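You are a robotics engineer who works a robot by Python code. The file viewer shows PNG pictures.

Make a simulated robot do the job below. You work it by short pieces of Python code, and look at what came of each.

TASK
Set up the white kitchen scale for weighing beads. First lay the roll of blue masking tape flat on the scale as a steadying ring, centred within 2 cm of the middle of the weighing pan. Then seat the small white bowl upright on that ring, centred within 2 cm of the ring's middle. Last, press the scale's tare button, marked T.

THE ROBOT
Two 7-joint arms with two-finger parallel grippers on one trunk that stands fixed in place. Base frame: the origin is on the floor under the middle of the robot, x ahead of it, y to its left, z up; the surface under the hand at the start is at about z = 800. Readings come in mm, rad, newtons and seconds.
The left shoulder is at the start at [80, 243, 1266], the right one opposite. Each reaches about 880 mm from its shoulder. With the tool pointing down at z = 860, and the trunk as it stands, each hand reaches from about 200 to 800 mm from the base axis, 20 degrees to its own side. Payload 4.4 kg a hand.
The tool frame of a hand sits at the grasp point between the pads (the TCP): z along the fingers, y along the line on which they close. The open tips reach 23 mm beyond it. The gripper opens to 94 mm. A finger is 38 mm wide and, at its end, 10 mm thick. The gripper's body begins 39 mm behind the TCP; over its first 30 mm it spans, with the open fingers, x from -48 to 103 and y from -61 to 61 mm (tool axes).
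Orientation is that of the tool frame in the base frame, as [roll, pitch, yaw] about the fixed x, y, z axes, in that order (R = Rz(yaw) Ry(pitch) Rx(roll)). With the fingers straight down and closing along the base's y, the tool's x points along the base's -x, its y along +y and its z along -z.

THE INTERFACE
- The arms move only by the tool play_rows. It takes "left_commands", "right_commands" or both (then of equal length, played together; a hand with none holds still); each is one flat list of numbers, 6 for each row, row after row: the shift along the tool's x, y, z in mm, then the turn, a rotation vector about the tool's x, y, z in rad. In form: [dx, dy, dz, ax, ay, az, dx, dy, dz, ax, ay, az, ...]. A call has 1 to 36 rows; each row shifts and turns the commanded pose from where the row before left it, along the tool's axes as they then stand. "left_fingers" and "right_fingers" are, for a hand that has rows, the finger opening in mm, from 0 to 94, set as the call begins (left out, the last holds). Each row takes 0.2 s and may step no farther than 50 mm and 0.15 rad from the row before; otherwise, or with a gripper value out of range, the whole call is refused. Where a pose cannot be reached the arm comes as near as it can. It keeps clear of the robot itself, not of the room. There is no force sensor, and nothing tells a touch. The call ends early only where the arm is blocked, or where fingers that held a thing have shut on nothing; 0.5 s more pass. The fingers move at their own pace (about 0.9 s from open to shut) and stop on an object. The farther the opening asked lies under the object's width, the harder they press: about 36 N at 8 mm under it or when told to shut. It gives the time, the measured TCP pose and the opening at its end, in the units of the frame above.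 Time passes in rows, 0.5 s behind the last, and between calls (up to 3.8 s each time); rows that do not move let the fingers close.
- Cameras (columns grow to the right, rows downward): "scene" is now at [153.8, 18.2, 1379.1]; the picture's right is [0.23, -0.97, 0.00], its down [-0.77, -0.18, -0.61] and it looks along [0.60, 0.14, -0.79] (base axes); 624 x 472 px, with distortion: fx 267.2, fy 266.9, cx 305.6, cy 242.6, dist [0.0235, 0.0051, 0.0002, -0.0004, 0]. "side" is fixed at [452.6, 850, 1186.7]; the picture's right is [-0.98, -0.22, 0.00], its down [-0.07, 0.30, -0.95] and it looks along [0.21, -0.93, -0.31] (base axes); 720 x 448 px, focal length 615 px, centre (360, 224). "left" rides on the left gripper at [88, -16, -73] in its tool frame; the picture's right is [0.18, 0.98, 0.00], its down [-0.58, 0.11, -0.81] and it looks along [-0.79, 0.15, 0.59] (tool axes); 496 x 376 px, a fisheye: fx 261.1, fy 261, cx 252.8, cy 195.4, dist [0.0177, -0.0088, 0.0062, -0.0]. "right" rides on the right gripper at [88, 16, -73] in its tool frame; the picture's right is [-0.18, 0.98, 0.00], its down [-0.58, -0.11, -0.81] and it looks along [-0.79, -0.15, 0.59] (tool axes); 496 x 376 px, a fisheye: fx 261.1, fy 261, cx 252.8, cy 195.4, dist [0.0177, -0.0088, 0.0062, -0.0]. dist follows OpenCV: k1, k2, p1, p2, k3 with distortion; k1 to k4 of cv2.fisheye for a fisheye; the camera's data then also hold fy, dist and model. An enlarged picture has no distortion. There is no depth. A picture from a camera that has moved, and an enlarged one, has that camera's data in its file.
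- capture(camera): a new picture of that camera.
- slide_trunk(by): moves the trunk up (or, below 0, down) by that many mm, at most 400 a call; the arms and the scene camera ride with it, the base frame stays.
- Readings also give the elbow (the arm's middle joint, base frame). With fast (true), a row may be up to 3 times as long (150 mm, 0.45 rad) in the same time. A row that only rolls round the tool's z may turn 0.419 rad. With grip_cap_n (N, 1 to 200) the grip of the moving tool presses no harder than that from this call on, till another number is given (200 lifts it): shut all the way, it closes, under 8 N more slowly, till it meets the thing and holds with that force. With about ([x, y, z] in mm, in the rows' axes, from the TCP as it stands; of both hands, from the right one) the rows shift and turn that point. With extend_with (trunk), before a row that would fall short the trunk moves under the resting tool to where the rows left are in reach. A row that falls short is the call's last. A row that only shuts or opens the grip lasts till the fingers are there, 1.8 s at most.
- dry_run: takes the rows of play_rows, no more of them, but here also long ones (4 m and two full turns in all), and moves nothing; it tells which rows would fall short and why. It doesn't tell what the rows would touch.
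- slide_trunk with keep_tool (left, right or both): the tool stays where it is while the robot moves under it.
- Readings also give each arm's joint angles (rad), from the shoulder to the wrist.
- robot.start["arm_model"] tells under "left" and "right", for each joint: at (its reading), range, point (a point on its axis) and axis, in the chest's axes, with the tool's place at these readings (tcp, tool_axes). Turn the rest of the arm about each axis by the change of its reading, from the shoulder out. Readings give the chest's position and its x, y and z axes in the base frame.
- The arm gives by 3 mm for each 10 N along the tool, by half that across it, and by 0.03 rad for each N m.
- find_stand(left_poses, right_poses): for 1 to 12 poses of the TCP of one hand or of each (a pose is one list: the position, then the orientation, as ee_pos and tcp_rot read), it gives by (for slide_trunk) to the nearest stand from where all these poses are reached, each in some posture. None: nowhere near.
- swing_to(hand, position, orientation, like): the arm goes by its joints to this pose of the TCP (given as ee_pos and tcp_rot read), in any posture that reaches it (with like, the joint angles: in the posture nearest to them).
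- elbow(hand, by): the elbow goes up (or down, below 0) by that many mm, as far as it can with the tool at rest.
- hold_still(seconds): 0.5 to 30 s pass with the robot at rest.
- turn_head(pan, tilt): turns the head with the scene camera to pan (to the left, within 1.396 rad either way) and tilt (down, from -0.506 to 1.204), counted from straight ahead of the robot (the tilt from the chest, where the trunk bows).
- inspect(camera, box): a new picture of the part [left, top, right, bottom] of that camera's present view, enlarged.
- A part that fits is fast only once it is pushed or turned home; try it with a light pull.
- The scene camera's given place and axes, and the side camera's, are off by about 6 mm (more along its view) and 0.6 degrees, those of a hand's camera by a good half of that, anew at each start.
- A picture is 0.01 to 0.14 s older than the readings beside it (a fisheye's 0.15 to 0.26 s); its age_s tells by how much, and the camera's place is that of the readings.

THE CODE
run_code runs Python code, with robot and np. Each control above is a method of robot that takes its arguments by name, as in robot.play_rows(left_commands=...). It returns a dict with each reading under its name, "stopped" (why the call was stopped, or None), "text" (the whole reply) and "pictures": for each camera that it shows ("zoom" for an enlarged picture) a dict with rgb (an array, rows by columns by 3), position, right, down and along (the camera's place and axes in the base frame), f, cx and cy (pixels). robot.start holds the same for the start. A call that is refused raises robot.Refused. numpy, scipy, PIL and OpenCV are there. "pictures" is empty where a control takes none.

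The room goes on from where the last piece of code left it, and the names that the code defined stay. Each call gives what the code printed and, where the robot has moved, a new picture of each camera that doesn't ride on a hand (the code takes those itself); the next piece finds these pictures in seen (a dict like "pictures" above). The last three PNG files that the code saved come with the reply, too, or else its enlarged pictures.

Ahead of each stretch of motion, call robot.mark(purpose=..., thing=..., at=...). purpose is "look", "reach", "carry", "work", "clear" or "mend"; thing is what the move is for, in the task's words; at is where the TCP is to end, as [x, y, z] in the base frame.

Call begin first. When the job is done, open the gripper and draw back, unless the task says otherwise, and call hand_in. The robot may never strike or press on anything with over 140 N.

Request:
begin()

```text
The code runs in /workdir/runs/start0.
time_s: 0.0
left_ee_pos: [557.3, 306.5, 1035.6]
left_tcp_rot: [3.141, 0.0, -3.14]
left_opening: 94.0
left_joint angles: [0.702, 0.948, -0.483, 1.847, 1.175, -1.864, 0.745]
left_elbow: [290.3, 512.6, 1111.0]
right_ee_pos: [596.4, -140.3, 1030.3]
right_tcp_rot: [3.141, 0.001, -3.141]
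right_opening: 94.3
right_joint angles: [0.869, 0.52, -0.543, 1.676, 0.932, -2.009, 0.869]
right_elbow: [371.9, -369.5, 1060.3]
trunk travel left (down, up): [-272.0, 116.0]
chest position: [45.9, 0.7, 1263.3]
chest axes: [[0.9981, -0.0002, -0.0616], [0.0002, 1.0, 0.0], [0.0616, 0.0, 0.9981]]
head pan, tilt: [0.234, 0.909]
at 0 s; pictures: scene, side
```

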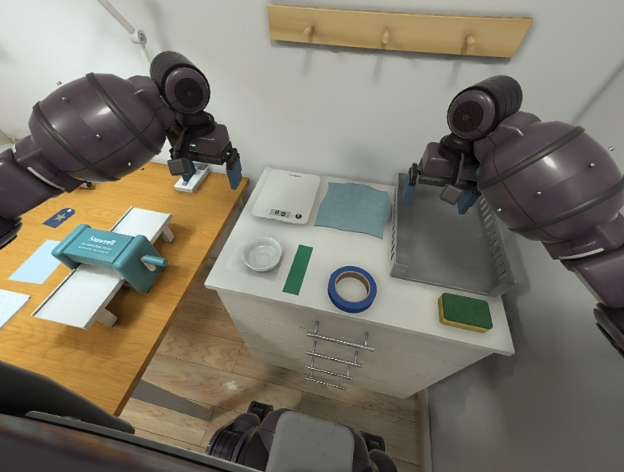

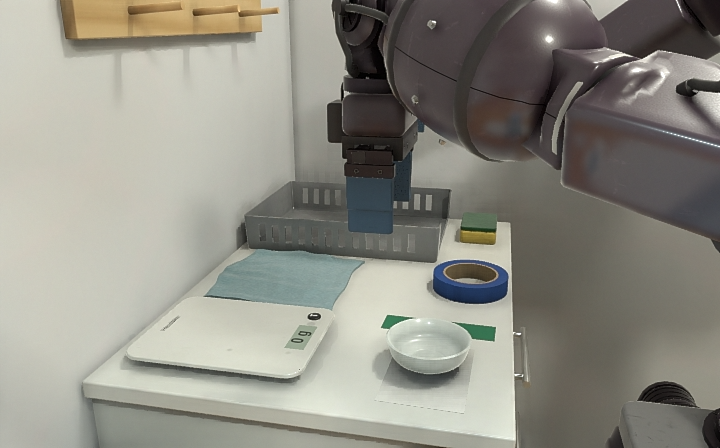

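```python
print(robot.start.keys())
for k,v in robot.start['pictures'].items():
    print(k,{a:b for a,b in v.items() if a!='rgb'})
print(robot.start['arm_model'])
z1=robot.inspect(camera='scene',box=[240,155,340,235])
z2=robot.inspect(camera='side',box=[115,280,355,400])
z3=robot.inspect(camera='side',box=[370,245,530,405])
for z in (z1,z2,z3): print({a:b for a,b in z['pictures']['zoom'].items() if a!='rgb'}, z['pictures']['zoom']['rgb'].shape)
```

```text
dict_keys(['stopped', 'text', 'time_s', 'left_ee_pos', 'left_tcp_rot', 'left_opening', 'left_joint angles', 'left_elbow', 'right_ee_pos', 'right_tcp_rot', 'right_opening', 'right_joint angles', 'right_elbow', 'trunk travel left (down, up)', 'chest position', 'chest axes', 'head pan, tilt', 'pictures', 'arm_model'])
scene {'position': array([ 153.8,   18.2, 1379.1]), 'right': array([ 0.2319, -0.9727,  0.    ]), 'down': array([-0.7672, -0.1829, -0.6148]), 'along': array([ 0.598 ,  0.1426, -0.7887]), 'f': 267.2, 'cx': 305.6, 'cy': 242.6, 'fy': 266.9, 'dist': array([ 0.0235,  0.0051,  0.0002, -0.0004,  0.    ]), 'model': 'radial', 'age_s': 0.015}
right {'position': array([ 509.2, -124.9, 1102.3]), 'right': array([ 1.848e-01,  9.827e-01, -3.000e-04]), 'down': array([ 0.5813, -0.1091,  0.8064]), 'along': array([ 0.7925, -0.1493, -0.5914]), 'f': 261.1, 'cx': 252.8, 'cy': 195.4, 'fy': 261.0, 'dist': array([ 0.0177, -0.0088,  0.0062, -0.    ]), 'model': 'fisheye', 'age_s': 0.188}
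left {'position': array([ 467.6,  289.9, 1108.9]), 'right': array([-0.1857,  0.9826,  0.0012]), 'down': array([0.5801, 0.1087, 0.8073]), 'along': array([ 0.7931,  0.1507, -0.5902]), 'f': 261.1, 'cx': 252.8, 'cy': 195.4, 'fy': 261.0, 'dist': array([ 0.0177, -0.0088,  0.0062, -0.    ]), 'model': 'fisheye', 'age_s': 0.202}
side {'position': array([ 452.6,  850. , 1186.7]), 'right': array([-0.9762, -0.217 ,  0.    ]), 'down': array([-0.0678,  0.3049, -0.95  ]), 'along': array([ 0.2061, -0.9273, -0.3124]), 'f': 615.4, 'cx': 360.0, 'cy': 224.0, 'age_s': 0.04}
{'left': {'at': [0.70092, 0.94841, -0.48346, 1.84726, 1.17408, -1.86471, 0.74526], 'range': [[-1.15192, 2.96706], [-0.40143, 2.56563], [-2.56563, 2.56563], [0.03491, 2.51327], [-2.86234, 2.86234], [-2.00713, 2.00713], [-3.00197, 3.00197]], 'point': [[20.0, 170.8, 0.0], [34.1, 243.3, 4.9], [91.8, 328.3, -40.4], [253.7, 512.1, -138.8], [352.6, 459.5, -112.3], [513.5, 307.1, -34.2], [516.9, 307.1, -89.1]], 'axis': [[0.0, -0.9553, -0.2955], [0.7642, -0.1906, 0.6162], [-0.5141, -0.7569, 0.4034], [-0.0104, -0.4648, -0.8853], [-0.6848, 0.6485, -0.3325], [-0.6761, -0.7356, -0.0423], [-0.0619, -0.0005, 0.9981]], 'slides': [False, False, False, False, False, False, False], 'tcp': [523.5, 307.2, -195.9], 'tool_axes': [[-0.9981, -0.001, -0.0619], [-0.001, 1.0, 0.0004], [0.0619, 0.0005, -0.9981]]}, 'right': {'at': [0.86987, 0.52011, -0.54367, 1.67482, 0.93131, -2.00922, 0.86917], 'range': [[-1.15192, 2.96706], [-0.40143, 2.56563], [-2.56563, 2.56563], [0.03491, 2.51327], [-2.86234, 2.86234], [-2.00713, 2.00713], [-3.00197, 3.00197]], 'point': [[20.0, -170.8, 0.0], [36.7, -242.5, 7.4], [120.5, -286.8, -52.9], [336.1, -369.5, -180.7], [423.4, -303.3, -145.4], [554.4, -140.8, -37.4], [557.8, -140.8, -92.3]], 'axis': [[0.0, -0.9553, 0.2955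], [-0.6449, -0.2258, -0.7301], [0.7458, -0.3946, -0.5367], [0.1908, -0.6454, 0.7396], [0.5574, 0.6915, 0.4596], [0.7622, -0.6456, 0.0469], [0.0614, 0.0001, -0.9981]], 'slides': [False, False, False, False, False, False, False], 'tcp': [564.3, -140.8, -199.1], 'tool_axes': [[-0.9981, 0.0002, -0.0614], [0.0002, 1.0, 0.0001], [0.0614, 0.0001, -0.9981]]}}
{'position': array([ 153.8,   18.2, 1379.1]), 'right': array([ 0.2319, -0.9727,  0.    ]), 'down': array([-0.7672, -0.1829, -0.6148]), 'along': array([ 0.598 ,  0.1426, -0.7887]), 'f': 1575.0, 'cx': 403.5, 'cy': 515.7, 'age_s': 0.015} (471, 624, 3)
{'position': array([ 452.6,  850. , 1186.7]), 'right': array([-0.9762, -0.217 ,  0.    ]), 'down': array([-0.0678,  0.3049, -0.95  ]), 'along': array([ 0.2061, -0.9273, -0.3124]), 'f': 1846.3, 'cx': 735.0, 'cy': -124.0, 'age_s': 0.04} (448, 720, 3)
{'position': array([ 452.6,  850. , 1186.7]), 'right': array([-0.9762, -0.217 ,  0.    ]), 'down': array([-0.0678,  0.3049, -0.95  ]), 'along': array([ 0.2061, -0.9273, -0.3124]), 'f': 1723.2, 'cx': 108.0, 'cy': -58.8, 'age_s': 0.04} (448, 720, 3)
at 0 s; pictures: 002_zoom.png, 003_zoom.png, 004_zoom.png
```

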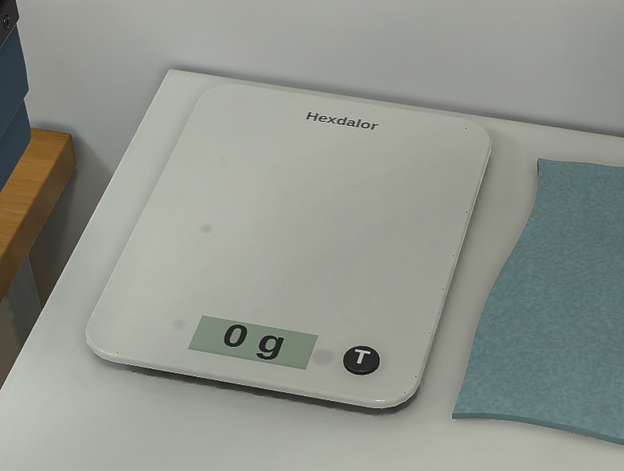

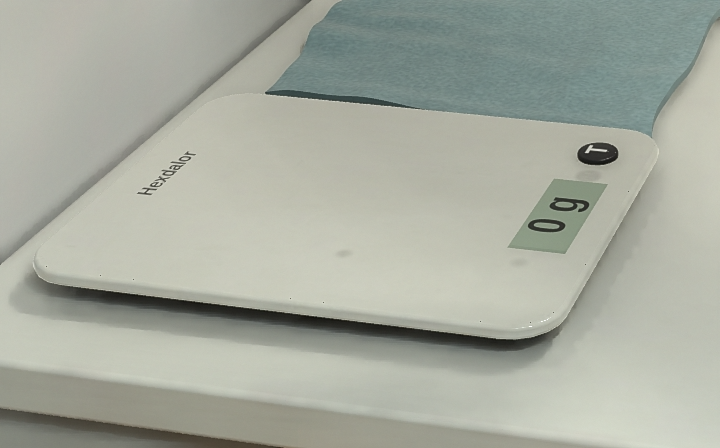

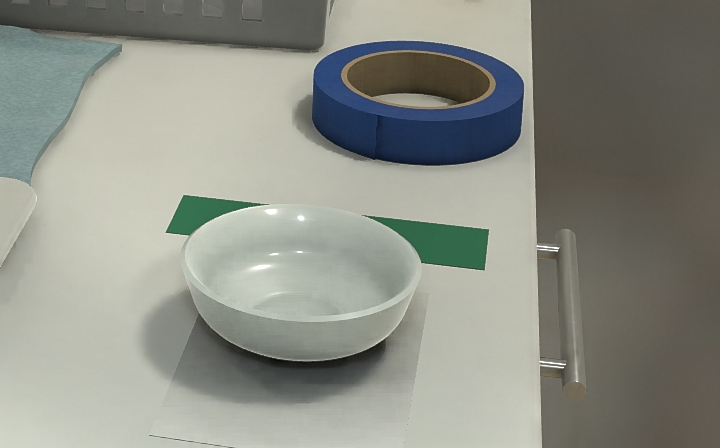

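```python
from PIL import Image
z4=robot.inspect(camera='scene',box=[215,220,315,295])
z5=robot.inspect(camera='scene',box=[305,250,405,325])
Image.fromarray(z4['pictures']['zoom']['rgb']).save('a.png')
Image.fromarray(z5['pictures']['zoom']['rgb']).save('b.png')
L=robot.start['pictures']['left'];Rr=robot.start['pictures']['right']
Image.fromarray(np.hstack([L['rgb'],Rr['rgb']])).resize((1488,564)).save('c.png')
```

```text
at 0 s; pictures: a.png, b.png, c.png
```

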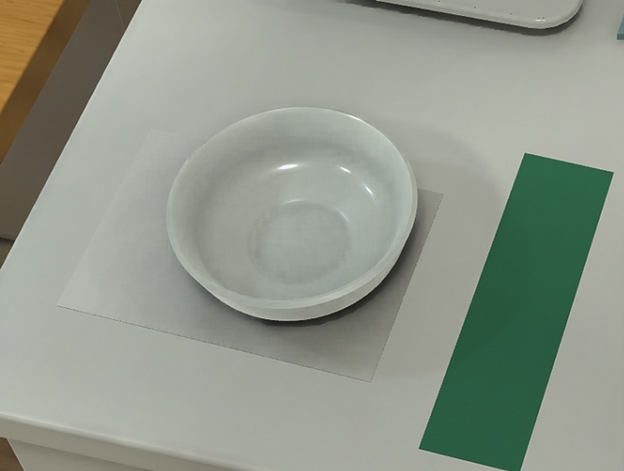

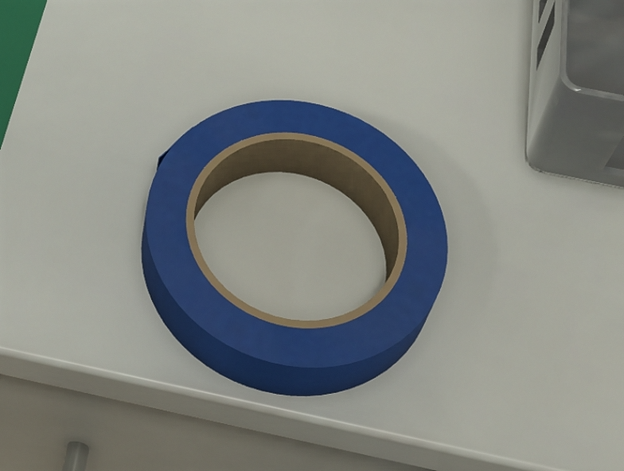

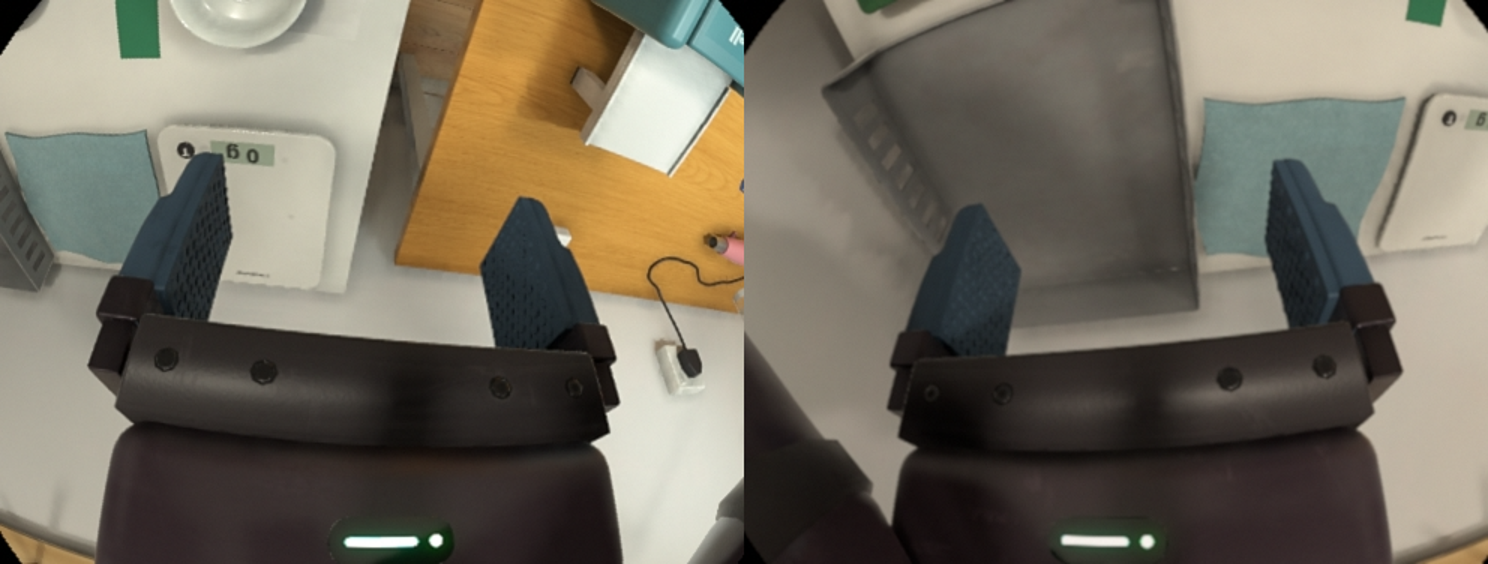

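```python
import cv2
def ray(p,u,v):
    f=p['f'];fy=p.get('fy',f)
    K=np.array([[f,0,p['cx']],[0,fy,p['cy']],[0,0,1.]])
    pt=np.array([[[u,v]]],float)
    m=p.get('model')
    if m=='fisheye': x,y=cv2.fisheye.undistortPoints(pt,K,np.array(p['dist'],float))[0,0]
    elif m=='radial': x,y=cv2.undistortPoints(pt,K,np.array(p['dist'],float))[0,0]
    else: x,y=(u-p['cx'])/f,(v-p['cy'])/fy
    d=x*p['right']+y*p['down']+p['along']
    return np.array(p['position']),d/np.linalg.norm(d)
def proj(p,X):
    X=np.atleast_2d(np.array(X,float))-p['position']
    c=np.stack([X@p['right'],X@p['down'],X@p['along']],1)
    f=p['f'];fy=p.get('fy',f)
    K=np.array([[f,0,p['cx']],[0,fy,p['cy']],[0,0,1.]])
    m=p.get('model')
    if m=='fisheye': return cv2.fisheye.projectPoints(c[None],np.zeros(3),np.zeros(3),K,np.array(p['dist'],float))[0][0]
    if m=='radial': return cv2.projectPoints(c,np.zeros(3),np.zeros(3),K,np.array(p['dist'],float))[0][:,0]
    return np.stack([c[:,0]/c[:,2]*f+p['cx'],c[:,1]/c[:,2]*fy+p['cy']],1)
def onz(p,u,v,z):
    o,d=ray(p,u,v);return o+d*(z-o[2])/d[2]
def tri(*obs):
    A=np.zeros((3,3));b=np.zeros(3);rs=[]
    for p,u,v in obs:
        o,d=ray(p,u,v);M=np.eye(3)-np.outer(d,d);A+=M;b+=M@o;rs.append((o,M))
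    X=np.linalg.solve(A,b)
    return X.round(1),[round(float(np.linalg.norm(M@(X-o))),1) for o,M in rs]
Z=lambda z:z['pictures']['zoom']
Z1,Z2,Z3,Z4,Z5=map(Z,(z1,z2,z3,z4,z5))
np.set_printoptions(suppress=True,precision=3,linewidth=150)
print('T',tri((Z1,362,358),(Z2,597,151)))
for a,b in [((202,315.5),(508,248)),((318.5,335),(554,179)),((307,369),(608,183)),((189,349),(566,254)),((206,229),(344,253))]:
    print('disp',tri((Z1,*a),(Z2,*b)))
for a,b in [((525,153),(166,233)),((613,172),(184,195)),((418,449),(485,270)),((371,381),(429,294))]:
    print('green',tri((Z4,*a),(Z3,*b)))
print('T w/ left',tri((Z1,362,358),(Z2,597,151),(L,186/1.5,150/1.5),(Rr,(1449-744)/1.5,118/1.5)))
z6=robot.inspect(camera='side',box=[410,245,530,320]);Z6=Z(z6)
z7=robot.inspect(camera='side',box=[370,308,490,383]);Z7=Z(z7)
z8=robot.inspect(camera='left',box=[90,70,240,200]);Z8=Z(z8)
```

```text
T (array([665.8, 160.6, 824.3]), [1.3, 1.3])
disp (array([676.7, 245.6, 822.9]), [1.3, 1.3])
disp (array([677.4, 185.8, 822.5]), [1.1, 1.1])
disp (array([653.9, 185. , 822.8]), [1.3, 1.3])
disp (array([653.4, 244.7, 822.7]), [1.2, 1.2])
disp (array([737.7, 263.2, 823. ]), [1.2, 1.2])
green (array([582. , 137.7, 803.9]), [1.5, 1.5])
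green (array([580.4,  98.2, 804.4]), [1.5, 1.5])
green (array([434.8, 142. , 804.2]), [2.3, 2.3])
green (array([458.7, 168.5, 804.1]), [1.9, 1.9])
T w/ left (array([669.4, 155. , 821.7]), [6.8, 1.0, 3.2, 4.5])
at 0 s; pictures: 007_zoom.png, 008_zoom.png, 009_zoom.png
```

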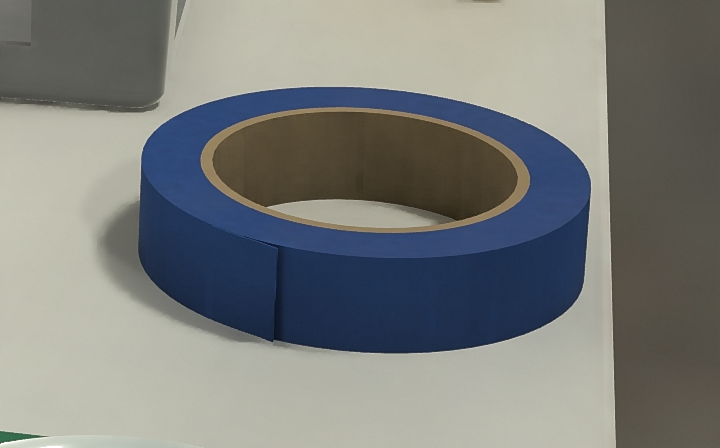

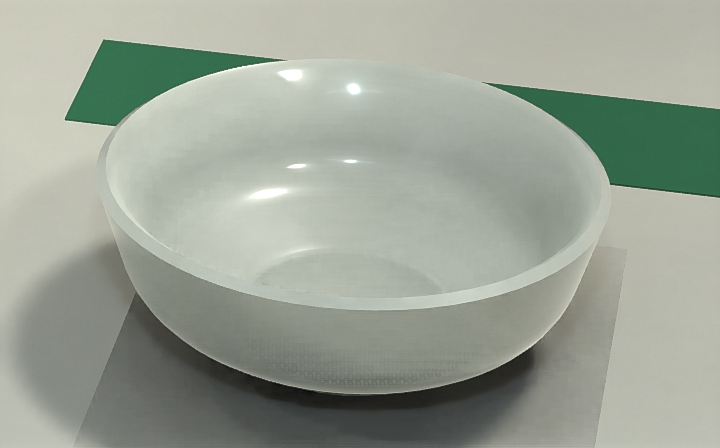

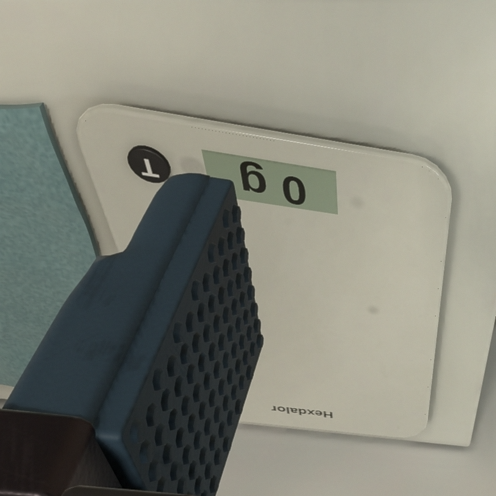

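```python
Z9=Z(robot.inspect(camera='left',box=[60,0,220,80]))
Z10=Z(robot.inspect(camera='right',box=[400,0,496,110]))
Z11=Z(robot.inspect(camera='scene',box=[300,170,400,245]))
```

```text
at 0 s; pictures: 010_zoom.png, 011_zoom.png, 012_zoom.png
```

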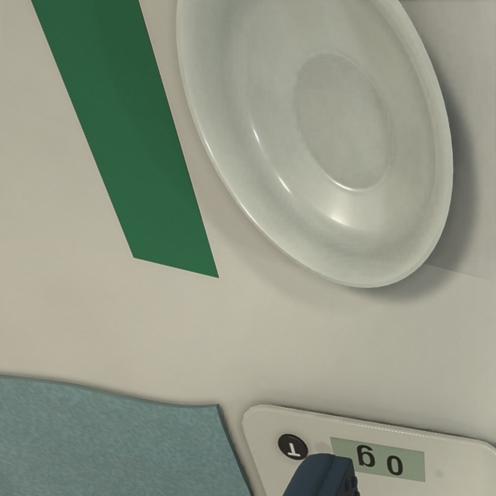

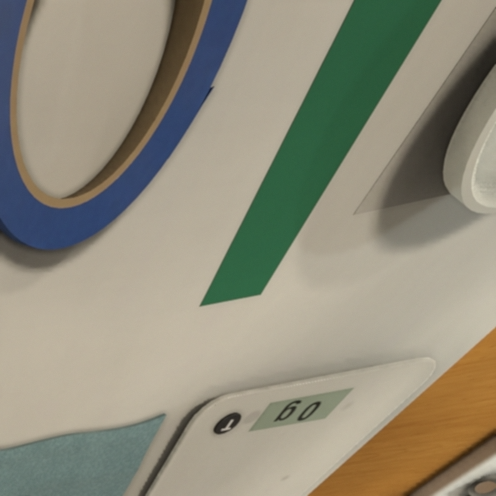

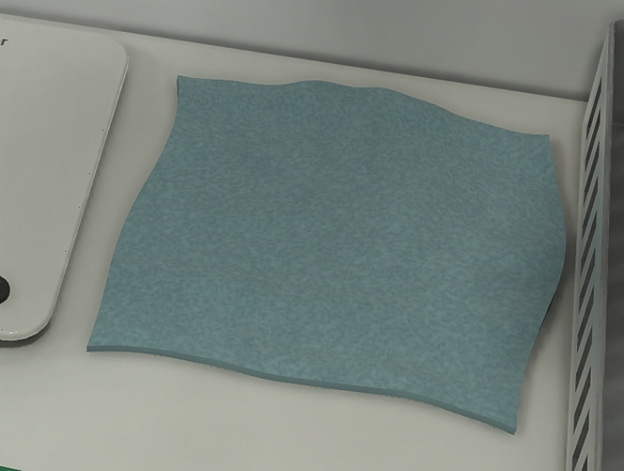

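```python
Z12=Z(robot.inspect(camera='side',box=[300,150,460,250]))
Z13=Z(robot.inspect(camera='scene',box=[160,125,260,200]))
Z14=Z(robot.inspect(camera='scene',box=[390,150,490,225]))
from scipy.spatial.transform import Rotation as Rot
def pose(r,h): return np.array(r[h+'_ee_pos'],float),Rot.from_euler('xyz',r[h+'_tcp_rot']).as_matrix()
def draw(p,pts,name,col=(255,0,0),img=None):
    im=p['rgb'].copy() if img is None else img
    for u,v in proj(p,pts):
        if abs(u)<5000 and abs(v)<5000: cv2.circle(im,(int(round(u)),int(round(v))),1,col,-1)
    if name: Image.fromarray(im).save(name)
    return im
def fingerpts(r,h):
    p,R=pose(r,h);o=r[h+'_opening']/2
    return np.array([p+R@np.array([x,s*(o+t),23]) for x in(-19,19) for s in(-1,1) for t in (0,10)])
fp=np.vstack([fingerpts(robot.start,'left'),fingerpts(robot.start,'right')])
draw(Z12,fp,'a.png');draw(Z13,fp,'b.png');draw(Z14,fp,'c.png');
```

```text
at 0 s; pictures: a.png, b.png, c.png
```

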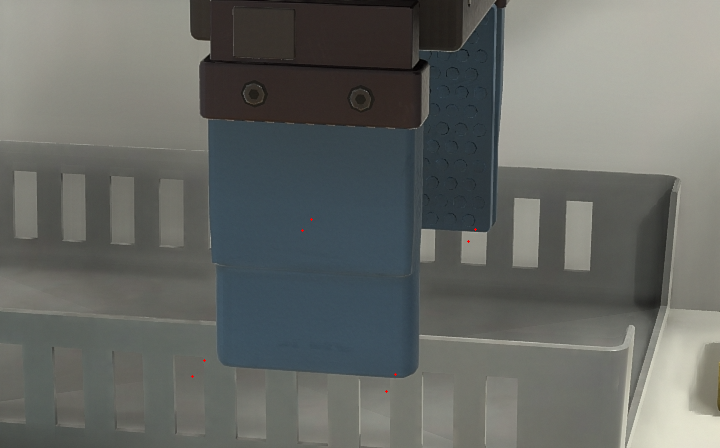

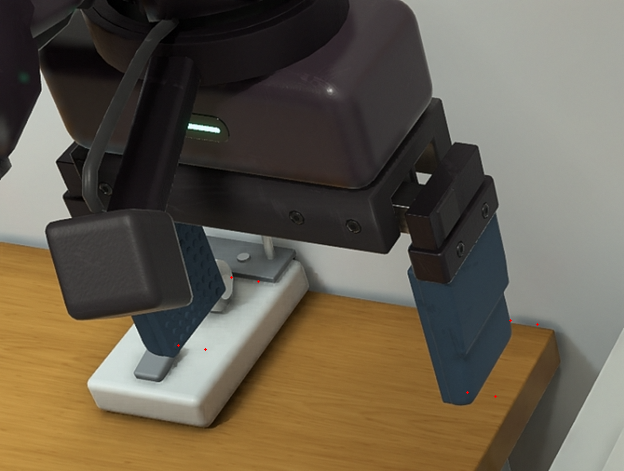

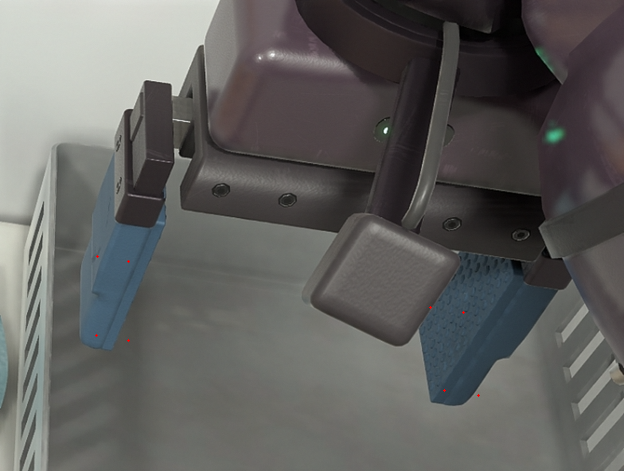

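```python
from scipy.optimize import least_squares
def tp(r,h,v):
    p,R=pose(r,h);return p+R@np.array(v,float)
S=robot.start
known=[('side',Z12,(219,365),tp(S,'left',[-19,57,23])),('side',Z12,(417,379),tp(S,'left',[19,57,23])),('side',Z12,(491,232),tp(S,'left',[19,-47,23])),
('scene',Z13,(443,404),tp(S,'left',[19,-47,23])),('scene',Z13,(472,407),tp(S,'left',[19,-57,23])),('scene',Z13,(178,358),tp(S,'left',[19,47,23])),
('scene',Z14,(78,345),tp(S,'right',[19,57,23])),('scene',Z14,(111,351),tp(S,'right',[19,47,23])),('scene',Z14,(430,402),tp(S,'right',[19,-47,23])),('scene',Z14,(465,407),tp(S,'right',[19,-57,23]))]
feat={'T':[('scene',Z1,362,358),('side',Z2,597,151),('left',Z8,148.5,165),('right',Z10,228,424)],
'dTL':[('scene',Z1,202,315.5),('side',Z2,508,248),('left',Z8,337.5,214),('right',Z10,325,419)],
'dTR':[('scene',Z1,318.5,335),('side',Z2,554,179),('right',Z10,248,431)],
'dBR':[('scene',Z1,307,369),('side',Z2,608,183),('left',Z8,201,150),('right',Z10,270,403)],
'dBL':[('scene',Z1,189,349),('side',Z2,566,254),('left',Z8,336.5,171),('right',Z10,353,388)],
'spot':[('scene',Z1,206,229),('side',Z2,344,253),('left',Z8,374,310),('right',Z10,285,478)],
'gFL':[('scene',Z4,525,153),('side',Z7,65,120),('left',Z9,219,278),('right',Z10,261,294)],
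'gFR':[('scene',Z4,613,172),('side',Z7,104,39.5),('left',Z9,133.5,257),('right',Z10,200,305.5)],
'gNL':[('scene',Z4,418,449),('side',Z3,485,270)],
'sNR':[('scene',Z4,371,381),('side',Z7,627,251)],
'sFR':[('scene',Z4,443,194),('right',Z10,355,214)],
'cFL':[('scene',Z1,168,68),('left',Z8,471,447)],
}
cams=['scene','side','left','right']
sig={'scene':(4,0.007),'side':(4,0.007),'left':(2.2,0.004),'right':(2.2,0.004)}
def corr(p,c):
    q=dict(p);B=np.stack([p['right'],p['down'],p['along']],1)
    q['position']=p['position']+B@c[:3]
    B2=B@Rot.from_rotvec(c[3:]).as_matrix()
    q['right'],q['down'],q['along']=B2.T
    return q
def BA(feat,known):
    names=list(feat)
    x0=np.concatenate([np.zeros(24)]+[tri(*[o[1:] for o in feat[n]])[0] for n in names])
    def res(x):
        C={c:x[6*i:6*i+6] for i,c in enumerate(cams)};r=[]
        for c in cams: r+=list(C[c][:3]/sig[c][0]/np.array([1,1,1.5]))+list(C[c][3:]/sig[c][1])
        for c,p,uv,X in known:
            o,d=ray(corr(p,C[c]),*uv);r+=list(np.cross(d,X-o)/1.0)
        for i,n in enumerate(names):
            X=x[24+3*i:27+3*i]
            for c,p,u,v in feat[n]:
                o,d=ray(corr(p,C[c]),u,v);r+=list(np.cross(d,X-o)/(0.5 if c in('scene','side') else 0.8))
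        return np.array(r)
    s=least_squares(res,x0,x_scale=np.concatenate([np.tile([1,1,1,.002,.002,.002],4),np.ones(len(x0)-24)]),diff_step=None,jac='3-point')
    C={c:s.x[6*i:6*i+6] for i,c in enumerate(cams)}
    P={n:s.x[24+3*i:27+3*i] for i,n in enumerate(names)}
    return C,P,s
C,P,s=BA(feat,known)
print(s.cost,np.abs(s.fun).max());print(C);
for n in P: print(n,P[n])
def circfit(obs,x0):
    def res(x):
        r=[]
        for c,p,pts in obs:
            q=corr(p,C[c])
            th=np.linspace(0,2*np.pi,1440)
            uv=proj(q,np.stack([x[0]+x[3]*np.cos(th),x[1]+x[3]*np.sin(th),x[2]+0*th],1)).astype(np.float32)
            for u,v in pts:
                X=onz(q,u,v,x[2]); e=np.hypot(*(X[:2]-x[:2]))-x[3]
                g=np.hypot(np.hypot(*(onz(q,u+1,v,x[2])[:2]-x[:2]))-x[3]-e,np.hypot(*(onz(q,u,v+1,x[2])[:2]-x[:2]))-x[3]-e)
                r.append(e/g)
        return r
    s=least_squares(res,x0,diff_step=1e-4);return s.x,np.abs(s.fun).max()
print('tape outer',circfit([('scene',Z5,[(280,100),(447,245),(320,368),(146,222),(400,147),(200,325)]),('side',Z6,[(350,87),(591,187),(400,258),(141,163),(279,246)])],[470,0,828,55]))
print('tape inner',circfit([('scene',Z5,[(285,139),(399,240),(310,321),(193,218)]),('side',Z6,[(360,111),(518,180),(385,228),(212,162)])],[470,0,828,38]))
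print('tape bottom',circfit([('scene',Z5,[(305,395),(200,357),(380,374),(143,255)]),('side',Z6,[(400,353),(280,341),(520,332),(583,285)])],[470,0,800,55]))
print('bowl outer',circfit([('scene',Z4,[(303,107),(417,200),(280,308),(166,213)]),('side',Z7,[(340,58),(611,195),(370,310),(98,172)]),('left',Z9,[(370,287),(453,170),(177,20),(243,210)])],[520,220,840,50]))
```

```text
9.23940551950942 1.601980939176437
{'scene': array([ 2.993, -5.386,  4.709, -0.002,  0.006,  0.001]), 'side': array([-4.682,  2.053, -1.131,  0.   , -0.001,  0.002]), 'left': array([ 3.524,  0.684,  1.01 , -0.002,  0.003,  0.002]), 'right': array([-1.185,  0.641, -1.055, -0.002,  0.001, -0.001])}
T [674.524 155.147 819.578]
dTL [686.081 240.23  817.866]
dTR [686.301 180.345 817.637]
dBR [662.614 179.789 818.113]
dBL [662.45  239.711 817.695]
spot [747.757 257.755 817.607]
gFL [590.15  132.587 799.473]
gFR [588.499  92.799 799.911]
gNL [441.85  137.814 799.737]
sNR [465.909 164.273 799.511]
sFR [560.327 161.305 799.934]
cFL [897.671 330.799 798.754]
tape outer (array([481.415, -22.698, 824.23 ,  55.897]), np.float64(0.9476861895382674))
tape inner (array([481.321, -22.628, 824.433,  38.131]), np.float64(0.6286256958210459))
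tape bottom (array([482.154, -23.307, 799.609,  56.282]), np.float64(1.9640758729988133))
bowl outer (array([518.455, 210.155, 835.078,  49.727]), np.float64(2.159991240890878))
at 0 s; pictures: none, as the robot has not moved
```

```python
def ortho(p,z,x0,x1,y0,y1,s=3,grid=20):
    ys=np.arange(y1,y0,-1/s);xs=np.arange(x1,x0,-1/s)
    Y,X=np.meshgrid(ys,xs)
    uv=proj(p,np.stack([X.ravel(),Y.ravel(),np.full(X.size,z)],1)).reshape(*X.shape,2).astype(np.float32)
    im=cv2.remap(p['rgb'],uv[...,0],uv[...,1],cv2.INTER_LINEAR)
    for x in range(int(np.ceil(x0/grid))*grid,int(x1),grid):
        r=int((x1-x)*s);im[r:r+1,::4]=(255,0,0);cv2.putText(im,str(x),(0,r-2),0,0.35,(255,0,0))
    for y in range(int(np.ceil(y0/grid))*grid,int(y1),grid):
        c=int((y1-y)*s);im[::4,c:c+1]=(255,0,0);cv2.putText(im,str(y),(c+2,10),0,0.35,(255,0,0))
    return im
a=ortho(corr(Z1,C['scene']),817.8,630,890,110,320);b=ortho(corr(Z2,C['side']),817.8,630,890,110,320)
Image.fromarray(np.hstack([a,b])).save('a.png')
def circ(c,r,z,n=120):
    th=np.linspace(0,2*np.pi,n);return np.stack([c[0]+r*np.cos(th),c[1]+r*np.sin(th),z+0*th],1)
bc=np.array([518.5,210.2])
pts=np.vstack([circ(bc,49.7,835),circ(bc,22,800),circ(bc,38,809)])
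a=draw(corr(Z7,C['side']),pts,None);b=draw(corr(Z4,C['scene']),pts,None)
Image.fromarray(np.hstack([a,b[:448]])).save('b.png')
Sc=corr(S['pictures']['scene'],C['scene']);Sd=corr(S['pictures']['side'],C['side'])
print('rack',tri((Sc,271,40),(Sd,66,39)), tri((Sc,305,35),(Sd,181,7)))
print('basket',tri((Sc,391,263),(Sd,443,232)), tri((Sc,398,173),(Sd,246,214)))
```

```text
rack (array([ 896.5,  271.7, 1167.3]), [1.8, 1.8]) (array([ 818. ,  170.5, 1201.6]), [0.1, 0.1])
basket (array([534.2, -98.1, 863.3]), [3.7, 3.7]) (array([ 875.3, -106.9,  866.1]), [0.3, 0.3])
at 0 s; pictures: a.png, b.png
```

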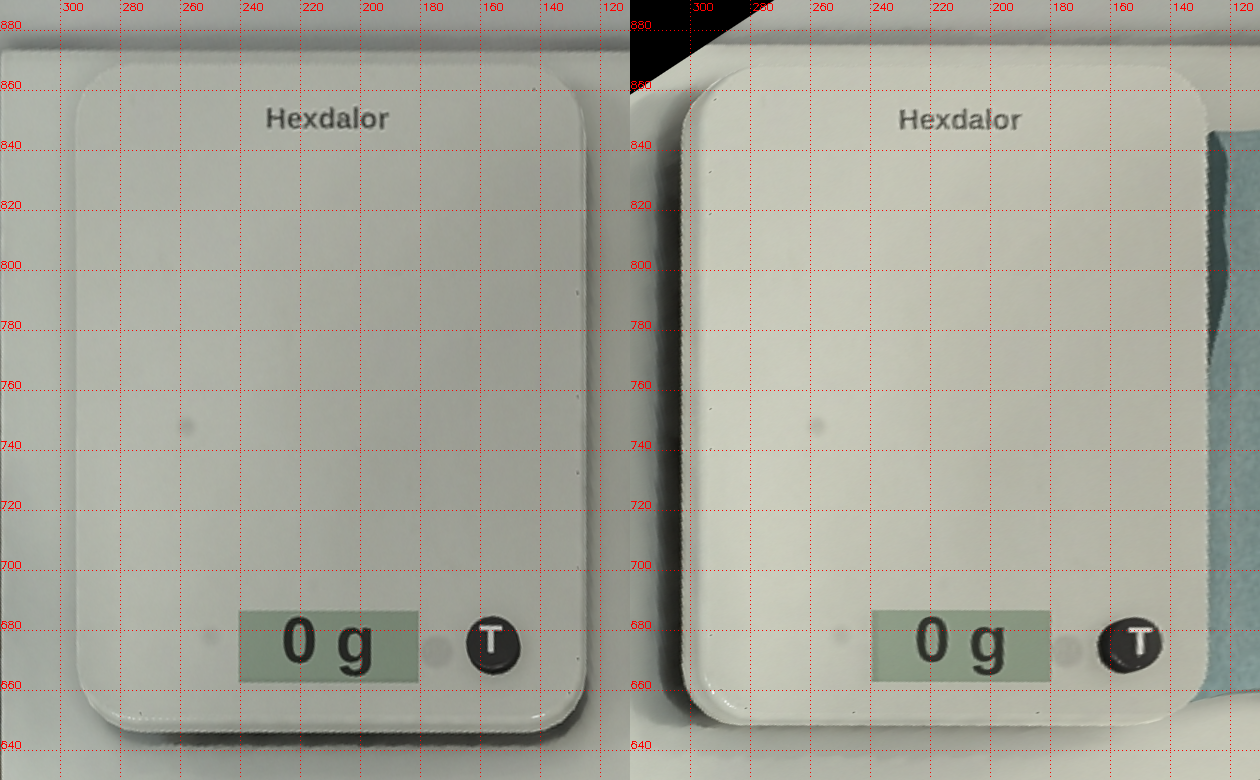

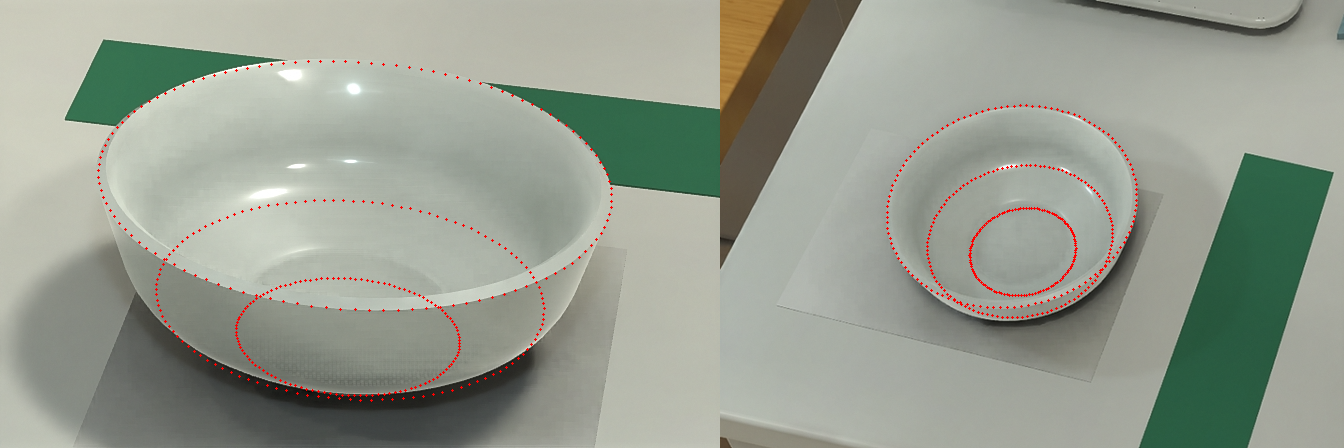

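```python
from scipy.spatial.transform import Slerp
R0=np.diag([-1.,1,-1])
def ori(yaw,tilt=0):
    # tilt>0: the tips swing toward tool -y (the body leans to tool +y)
    return Rot.from_euler('z',yaw,degrees=True).as_matrix()@R0@Rot.from_euler('x',tilt,degrees=True).as_matrix()
def rpy(R): return list(Rot.from_matrix(R).as_euler('xyz'))
def rows_from(p,R,poses):
    out=[]
    for q,Q in poses:
        out+=list(R.T@(q-p))+list(Rot.from_matrix(R.T@Q).as_rotvec());p,R=q,Q
    return [float(v) for v in out]
from scipy.special import comb
def bez(ctrl,Ra,Rb,n,r0=0,r1=1):
    ctrl=np.array(ctrl,float);k=len(ctrl)-1;t=np.linspace(0,1,600)
    B=np.stack([comb(k,i)*t**i*(1-t)**(k-i) for i in range(k+1)],1)@ctrl
    s=np.r_[0,np.cumsum(np.linalg.norm(np.diff(B,axis=0),axis=1))];s/=s[-1]
    sl=Slerp([0,1],Rot.from_matrix([Ra,Rb]));out=[]
    for i in range(1,n+1):
        u=(1-np.cos(np.pi*i/n))/2
        w=np.clip((u-r0)/(r1-r0),0,1)
        out.append((np.array([np.interp(u,s,B[:,j]) for j in range(3)]),sl(w).as_matrix()))
    return out
def chk(rows):
    a=np.array(rows).reshape(-1,6);return len(a),np.linalg.norm(a[:,:3],axis=1).max().round(1),np.linalg.norm(a[:,3:],axis=1).max().round(3)
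print(ori(90,15))
tc=np.array([481.4,-22.7,0]);goal=np.array([765,210.5,0])
Rg=ori(35);pg=tc+44.5*Rg[:,1]+[0,0,828]
Rp=ori(90);pp=goal+44.5*Rp[:,1]+[0,0,846.5]
print(pg,pp)
print(robot.find_stand(left_poses=[list(pg)+rpy(Rg),list(pp)+rpy(Rp),list(pp+[0,0,50])+rpy(Rp),[470,210,844]+rpy(ori(90,15)),[717,210,910]+rpy(ori(90,15)),[674,155,842]+rpy(Rp)])['text'])
p,R=pose(S,'left')
way=[(pg+[0,0,55],Rg),(pg,Rg),(pg+[0,0,60],Rg),(pp+[0,0,40],Rp),(pp,Rp),(pp+[0,0,50],Rp),(np.array([462,210,890.]),ori(90,15)),(np.array([470,210,844.]),ori(90,15)),(np.array([470,210,910.]),ori(90,15)),(np.array([717,210,915.]),ori(90,15)),(np.array([717,210,876.]),ori(90,15)),(np.array([674,155,880.]),Rp),(np.array([674,155,842.]),Rp)]
print(robot.dry_run(left_commands=rows_from(p,R,way))['text'])
# bowl outer profile from silhouette rays
q=corr(Z7,C['side'])
sil=[(101,200),(108,222),(115,243),(123,265),(133,287),(148,310),(170,332),(200,353),(250,378),(300,391),(350,395),(420,389),(480,370),(520,348),(550,325),(570,300),(585,272),(597,243),(606,220)]
for z in range(800,837,3):
    ds=[np.hypot(*(onz(q,u,v,z)[:2]-bc)) for u,v in sil]
    print(z,round(min(ds[:11]),1),round(min(ds[10:]),1))
print('inner rim',circfit([('side',Z7,[(106,172),(370,297),(602,192),(200,265),(520,269)]),('scene',Z4,[(172,213),(280,301),(411,200),(303,112)])],[520,220,840,50]))
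```

```text
[[-0.    -0.966  0.259]
 [-1.     0.    -0.   ]
 [ 0.    -0.259 -0.966]]
[455.876  13.752 828.   ] [720.5 210.5 846.5]
by: -100.0
every row is in reach
800 22.1 22.1
803 27.0 27.0
806 31.8 31.4
809 36.7 35.5
812 40.9 39.0
815 43.5 41.7
818 45.0 44.0
821 46.1 45.5
824 47.0 46.4
827 48.0 47.6
830 48.9 48.1
833 49.7 49.1
836 50.8 49.8
inner rim (array([518.767, 209.733, 836.2  ,  47.731]), np.float64(5.21301348962587))
at 0 s; pictures: scene, side
```

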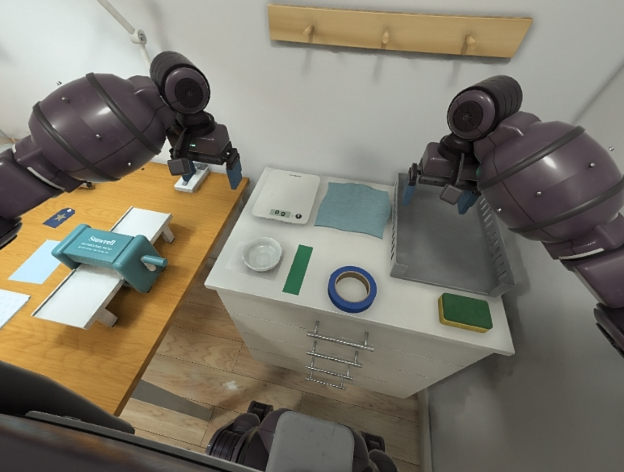

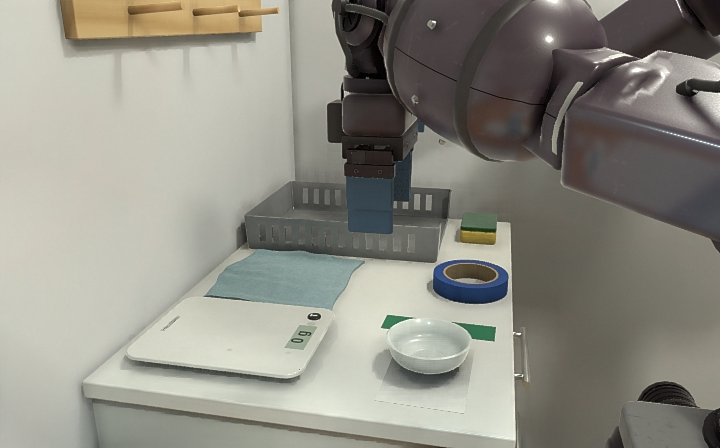

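```python
for q,Q in way:
    print(q,robot.find_stand(left_poses=[list(q)+rpy(Q)])['text'])
for dx in (10,20,30,45):
    print(dx,robot.dry_run(left_commands=rows_from(p,R,way[:3]+[(pp+[dx,0,40],Rp),(pp+[dx,0,-3],Rp)]))['text'])
path=bez([p,p+[-40,-130,-10],pg+[0,0,130],pg+[0,0,50]],R,Rg,13)
rows=rows_from(p,R,path);print(chk(rows),robot.dry_run(left_commands=rows)['text'])
```

```text
[455.876  13.752 883.   ] by: 0.0
[455.876  13.752 828.   ] by: 0.0
[455.876  13.752 888.   ] by: 0.0
[720.5 210.5 886.5] by: -200.0
[720.5 210.5 846.5] by: -200.0
[720.5 210.5 896.5] by: -200.0
[462. 210. 890.] by: 0.0
[470. 210. 844.] by: 0.0
[470. 210. 910.] by: 0.0
[717. 210. 915.] by: -100.0
[717. 210. 876.] by: -100.0
[674. 155. 880.] by: -100.0
[674. 155. 842.] by: -100.0
10 every row is in reach
20 every row is in reach
30 every row is in reach
45 left hand would fall short: row 5 (row 5: the arm is stretched; short by 16.0 mm and 0.0 rad; the last pose is in reach with the trunk moved by -100.0 mm; with extend_with the robot looks for a place from which the rows are in reach)
(13, np.float64(44.4), np.float64(0.073)) every row is in reach
at 0 s; pictures: scene, side
```

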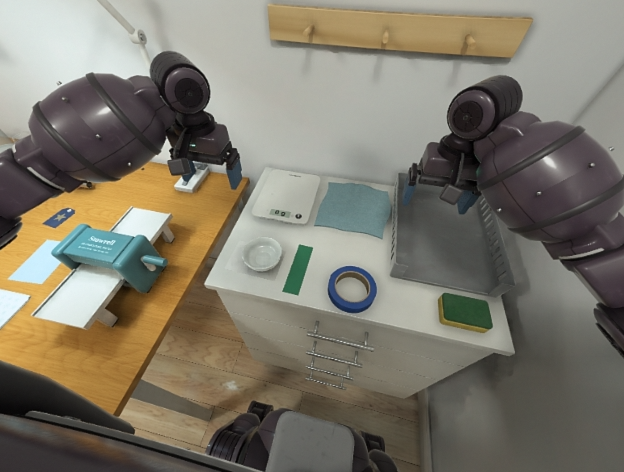

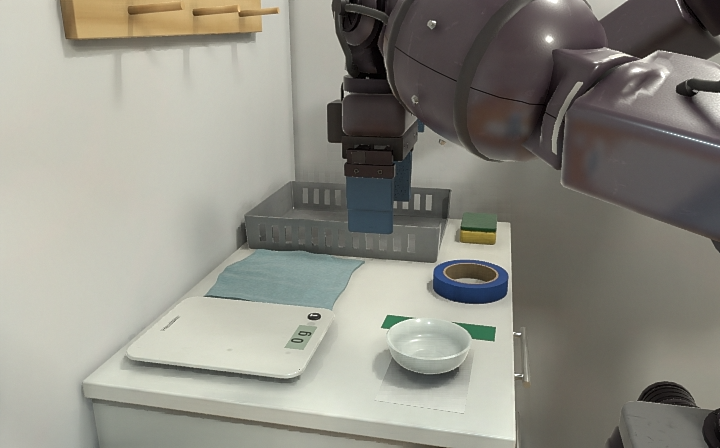

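```python
cmd=[p.copy(),R.copy()]
def play(path,**kw):
    global last
    rows=rows_from(cmd[0],cmd[1],path)
    last=robot.play_rows(left_commands=rows,**kw)
    cmd[0],cmd[1]=path[-1][0].copy(),path[-1][1].copy()
    q,Q=pose(last,'left')
    print(chk(rows),'stopped',last['stopped'],'pos',q,'err',q-cmd[0],Rot.from_matrix(cmd[1].T@Q).as_rotvec(),'open',last['left_opening'],'t',last['time_s'])
    return last
robot.mark(purpose='reach',thing='roll of blue masking tape',at=[float(v) for v in pg])
r=play(path,left_fingers=50)
print(r['text'])
H=robot.capture(camera='left')['pictures']['left']
pts=np.vstack([circ(tc,56,824.3,60),circ(tc,38.1,824.3,60)])
Hz=Z(robot.inspect(camera='left',box=[100,0,380,240]))
draw(corr(Hz,C['left']),pts,'a.png')
Sz=Z(robot.inspect(camera='side',box=[390,190,570,320]))
draw(corr(Sz,C['side']),np.vstack([pts,fingerpts(r,'left')]),'b.png');
```

```text
(13, np.float64(44.4), np.float64(0.073)) stopped None pos [454.4  15.7 877.8] err [-1.476  1.948 -0.2  ] [-0.003  0.002 -0.001] open 50.4 t 3.1
time_s: 3.1
left_ee_pos: [454.4, 15.7, 877.8]
left_tcp_rot: [3.139, -0.002, -2.53]
left_opening: 50.4
left_joint angles: [0.813, 0.459, -1.094, 1.822, 0.874, -1.674, 1.944]
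left_elbow: [348.9, 348.3, 1021.0]
right_ee_pos: [596.3, -140.1, 1030.4]
right_tcp_rot: [3.141, 0.001, -3.141]
right_opening: 94.3
right_joint angles: [0.871, 0.52, -0.543, 1.676, 0.932, -2.011, 0.869]
right_elbow: [369.9, -370.5, 1064.7]
left joints allow a turn about the tool's z of: [5.236, -1.571]
trunk travel left (down, up): [-272.0, 116.0]
chest position: [46.0, 0.8, 1262.8]
chest axes: [[0.9981, 0.0, -0.0622], [0.0, 1.0, -0.0001], [0.0622, 0.0001, 0.9981]]
head pan, tilt: [0.234, 0.909]
at 3 s; pictures: scene, side, a.png, b.png
```

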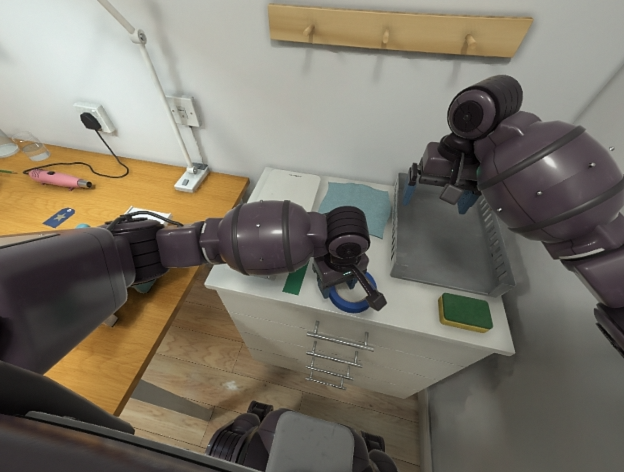

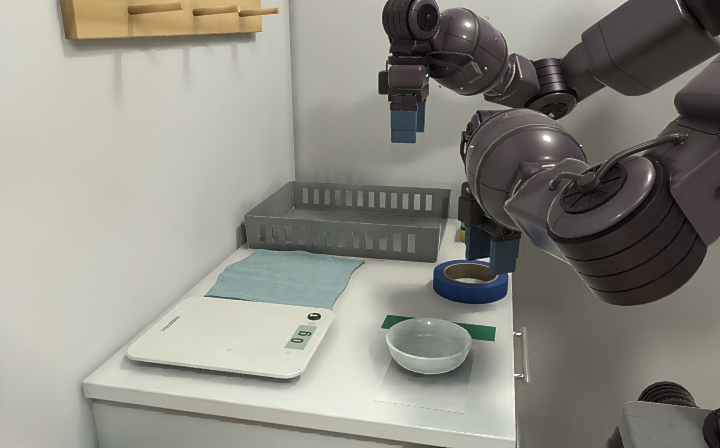

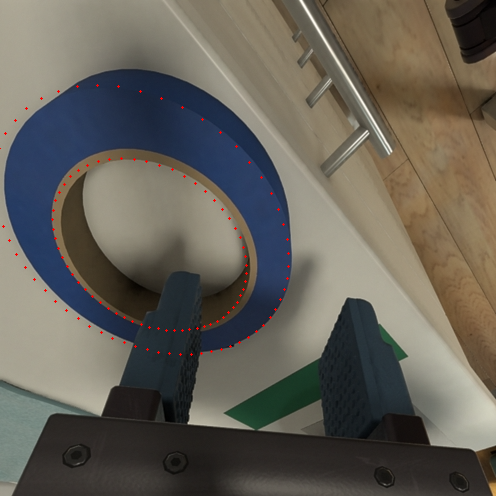

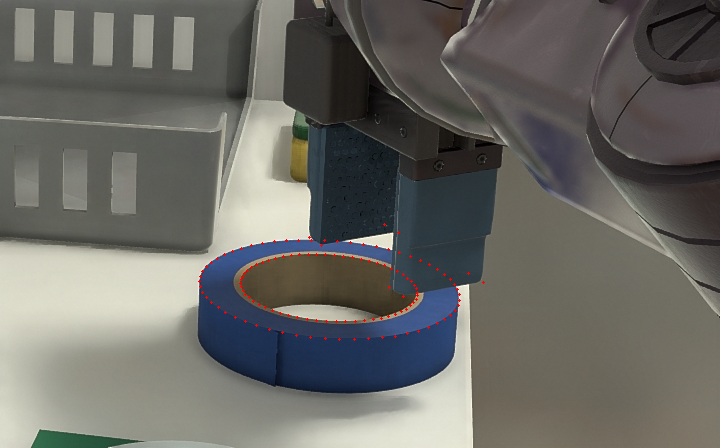

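```python
r1=r
feat['gFL'].append(('left',Hz,257,430));feat['gFR'].append(('left',Hz,223,413));feat['gNL'].append(('left',Hz,408,357))
C2,P2,s2=BA(feat,known);print(s2.cost,np.abs(s2.fun).max(),C2)
for n in P2: print(n,P2[n]-P[n])
inner=[(130,159),(62,215),(85,290),(249,265),(225,200),(230,310),(90,167)]
for c in (np.zeros(6),C['left'],C2['left']):
    X=np.array([onz(corr(Hz,c),u,v,824.3)[:2] for u,v in inner])
    f=least_squares(lambda x:np.linalg.norm(X-x[:2],axis=1)-x[2],[480,-20,38]);print(f.x,np.abs(f.fun).max())
cc=robot.capture(camera='left');print(cc['text'])
print(Hz['position'],tp(r1,'left',[88,-16,-73]), L['position'],tp(S,'left',[88,-16,-73]))
Hf=Z(robot.inspect(camera='left',box=[150,85,330,235]))
a=draw(Hf,fingerpts(r1,'left'),None);draw(corr(Hf,C2['left']),fingerpts(r1,'left'),None,(0,255,0),a)
Image.fromarray(a).resize((992,992)).save('a.png')
```

```text
11.940548376714005 1.4921043466864463 {'scene': array([ 2.587, -5.247,  4.637, -0.002,  0.007,  0.002]), 'side': array([-5.511,  2.063,  0.232,  0.   ,  0.001,  0.003]), 'left': array([ 2.705,  1.421,  0.212, -0.002,  0.004,  0.006]), 'right': array([-1.413,  0.635, -1.544, -0.001,  0.001, -0.   ])}
T [-0.455 -0.253  0.439]
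dTL [-0.361 -0.318  0.486]
dTR [-0.439 -0.254  0.451]
dBR [-0.4   -0.254  0.433]
dBL [-0.319 -0.285  0.455]
spot [-0.466 -0.415  0.578]
gFL [-0.475 -0.029  0.304]
gFR [-0.421 -0.157  0.174]
gNL [-0.004  0.026  0.125]
sNR [-0.077 -0.016  0.146]
sFR [-0.344 -0.159  0.447]
cFL [-1.128 -0.805  1.158]
[482.267 -25.655  38.086] 1.8063574404571483
[480.307 -21.635  38.047] 1.7623469445721653
[481.114 -22.088  38.292] 1.7321793668529821
taken
[391. -48. 951.] [391.766 -47.998 950.934] [ 467.6  289.9 1108.9] [ 469.326  290.317 1108.591]
at 3 s; pictures: a.png
```

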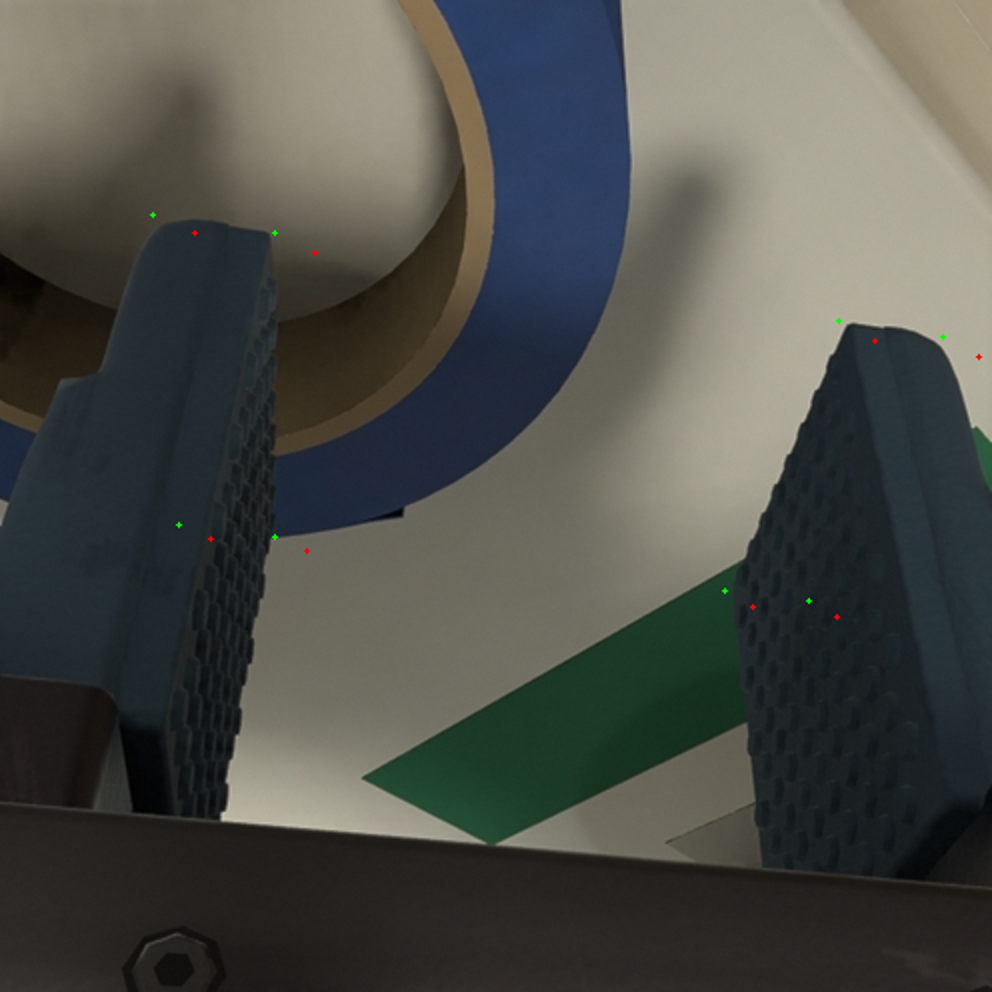

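```python
C=C2;P=P2
pg2=pg+[0.5,-0.4,0]
robot.mark(purpose='reach',thing='roll of blue masking tape',at=[float(v) for v in pg2])
r=play(bez([cmd[0],pg2],cmd[1],Rg,5))
if not r['stopped']:
    r=play([(pg2,Rg)],left_fingers=0,grip_cap_n=30)
Hz=Z(robot.inspect(camera='left',box=[60,40,360,280]))
Image.fromarray(Hz['rgb']).save('a.png')
Sz=Z(robot.inspect(camera='side',box=[400,220,560,320]))
Image.fromarray(Sz['rgb']).save('b.png')
```

```text
(5, np.float64(15.5), np.float64(0.0)) stopped None pos [453.8  14.8 828.5] err [-2.576  1.448  0.5  ] [0.001 0.    0.002] open 50.4 t 4.6
(1, np.float64(0.0), np.float64(0.0)) stopped None pos [455.   14.6 828.2] err [-1.376  1.248  0.2  ] [0.001 0.    0.002] open 21.9 t 6.2
at 6 s; pictures: scene, side, a.png, b.png
```

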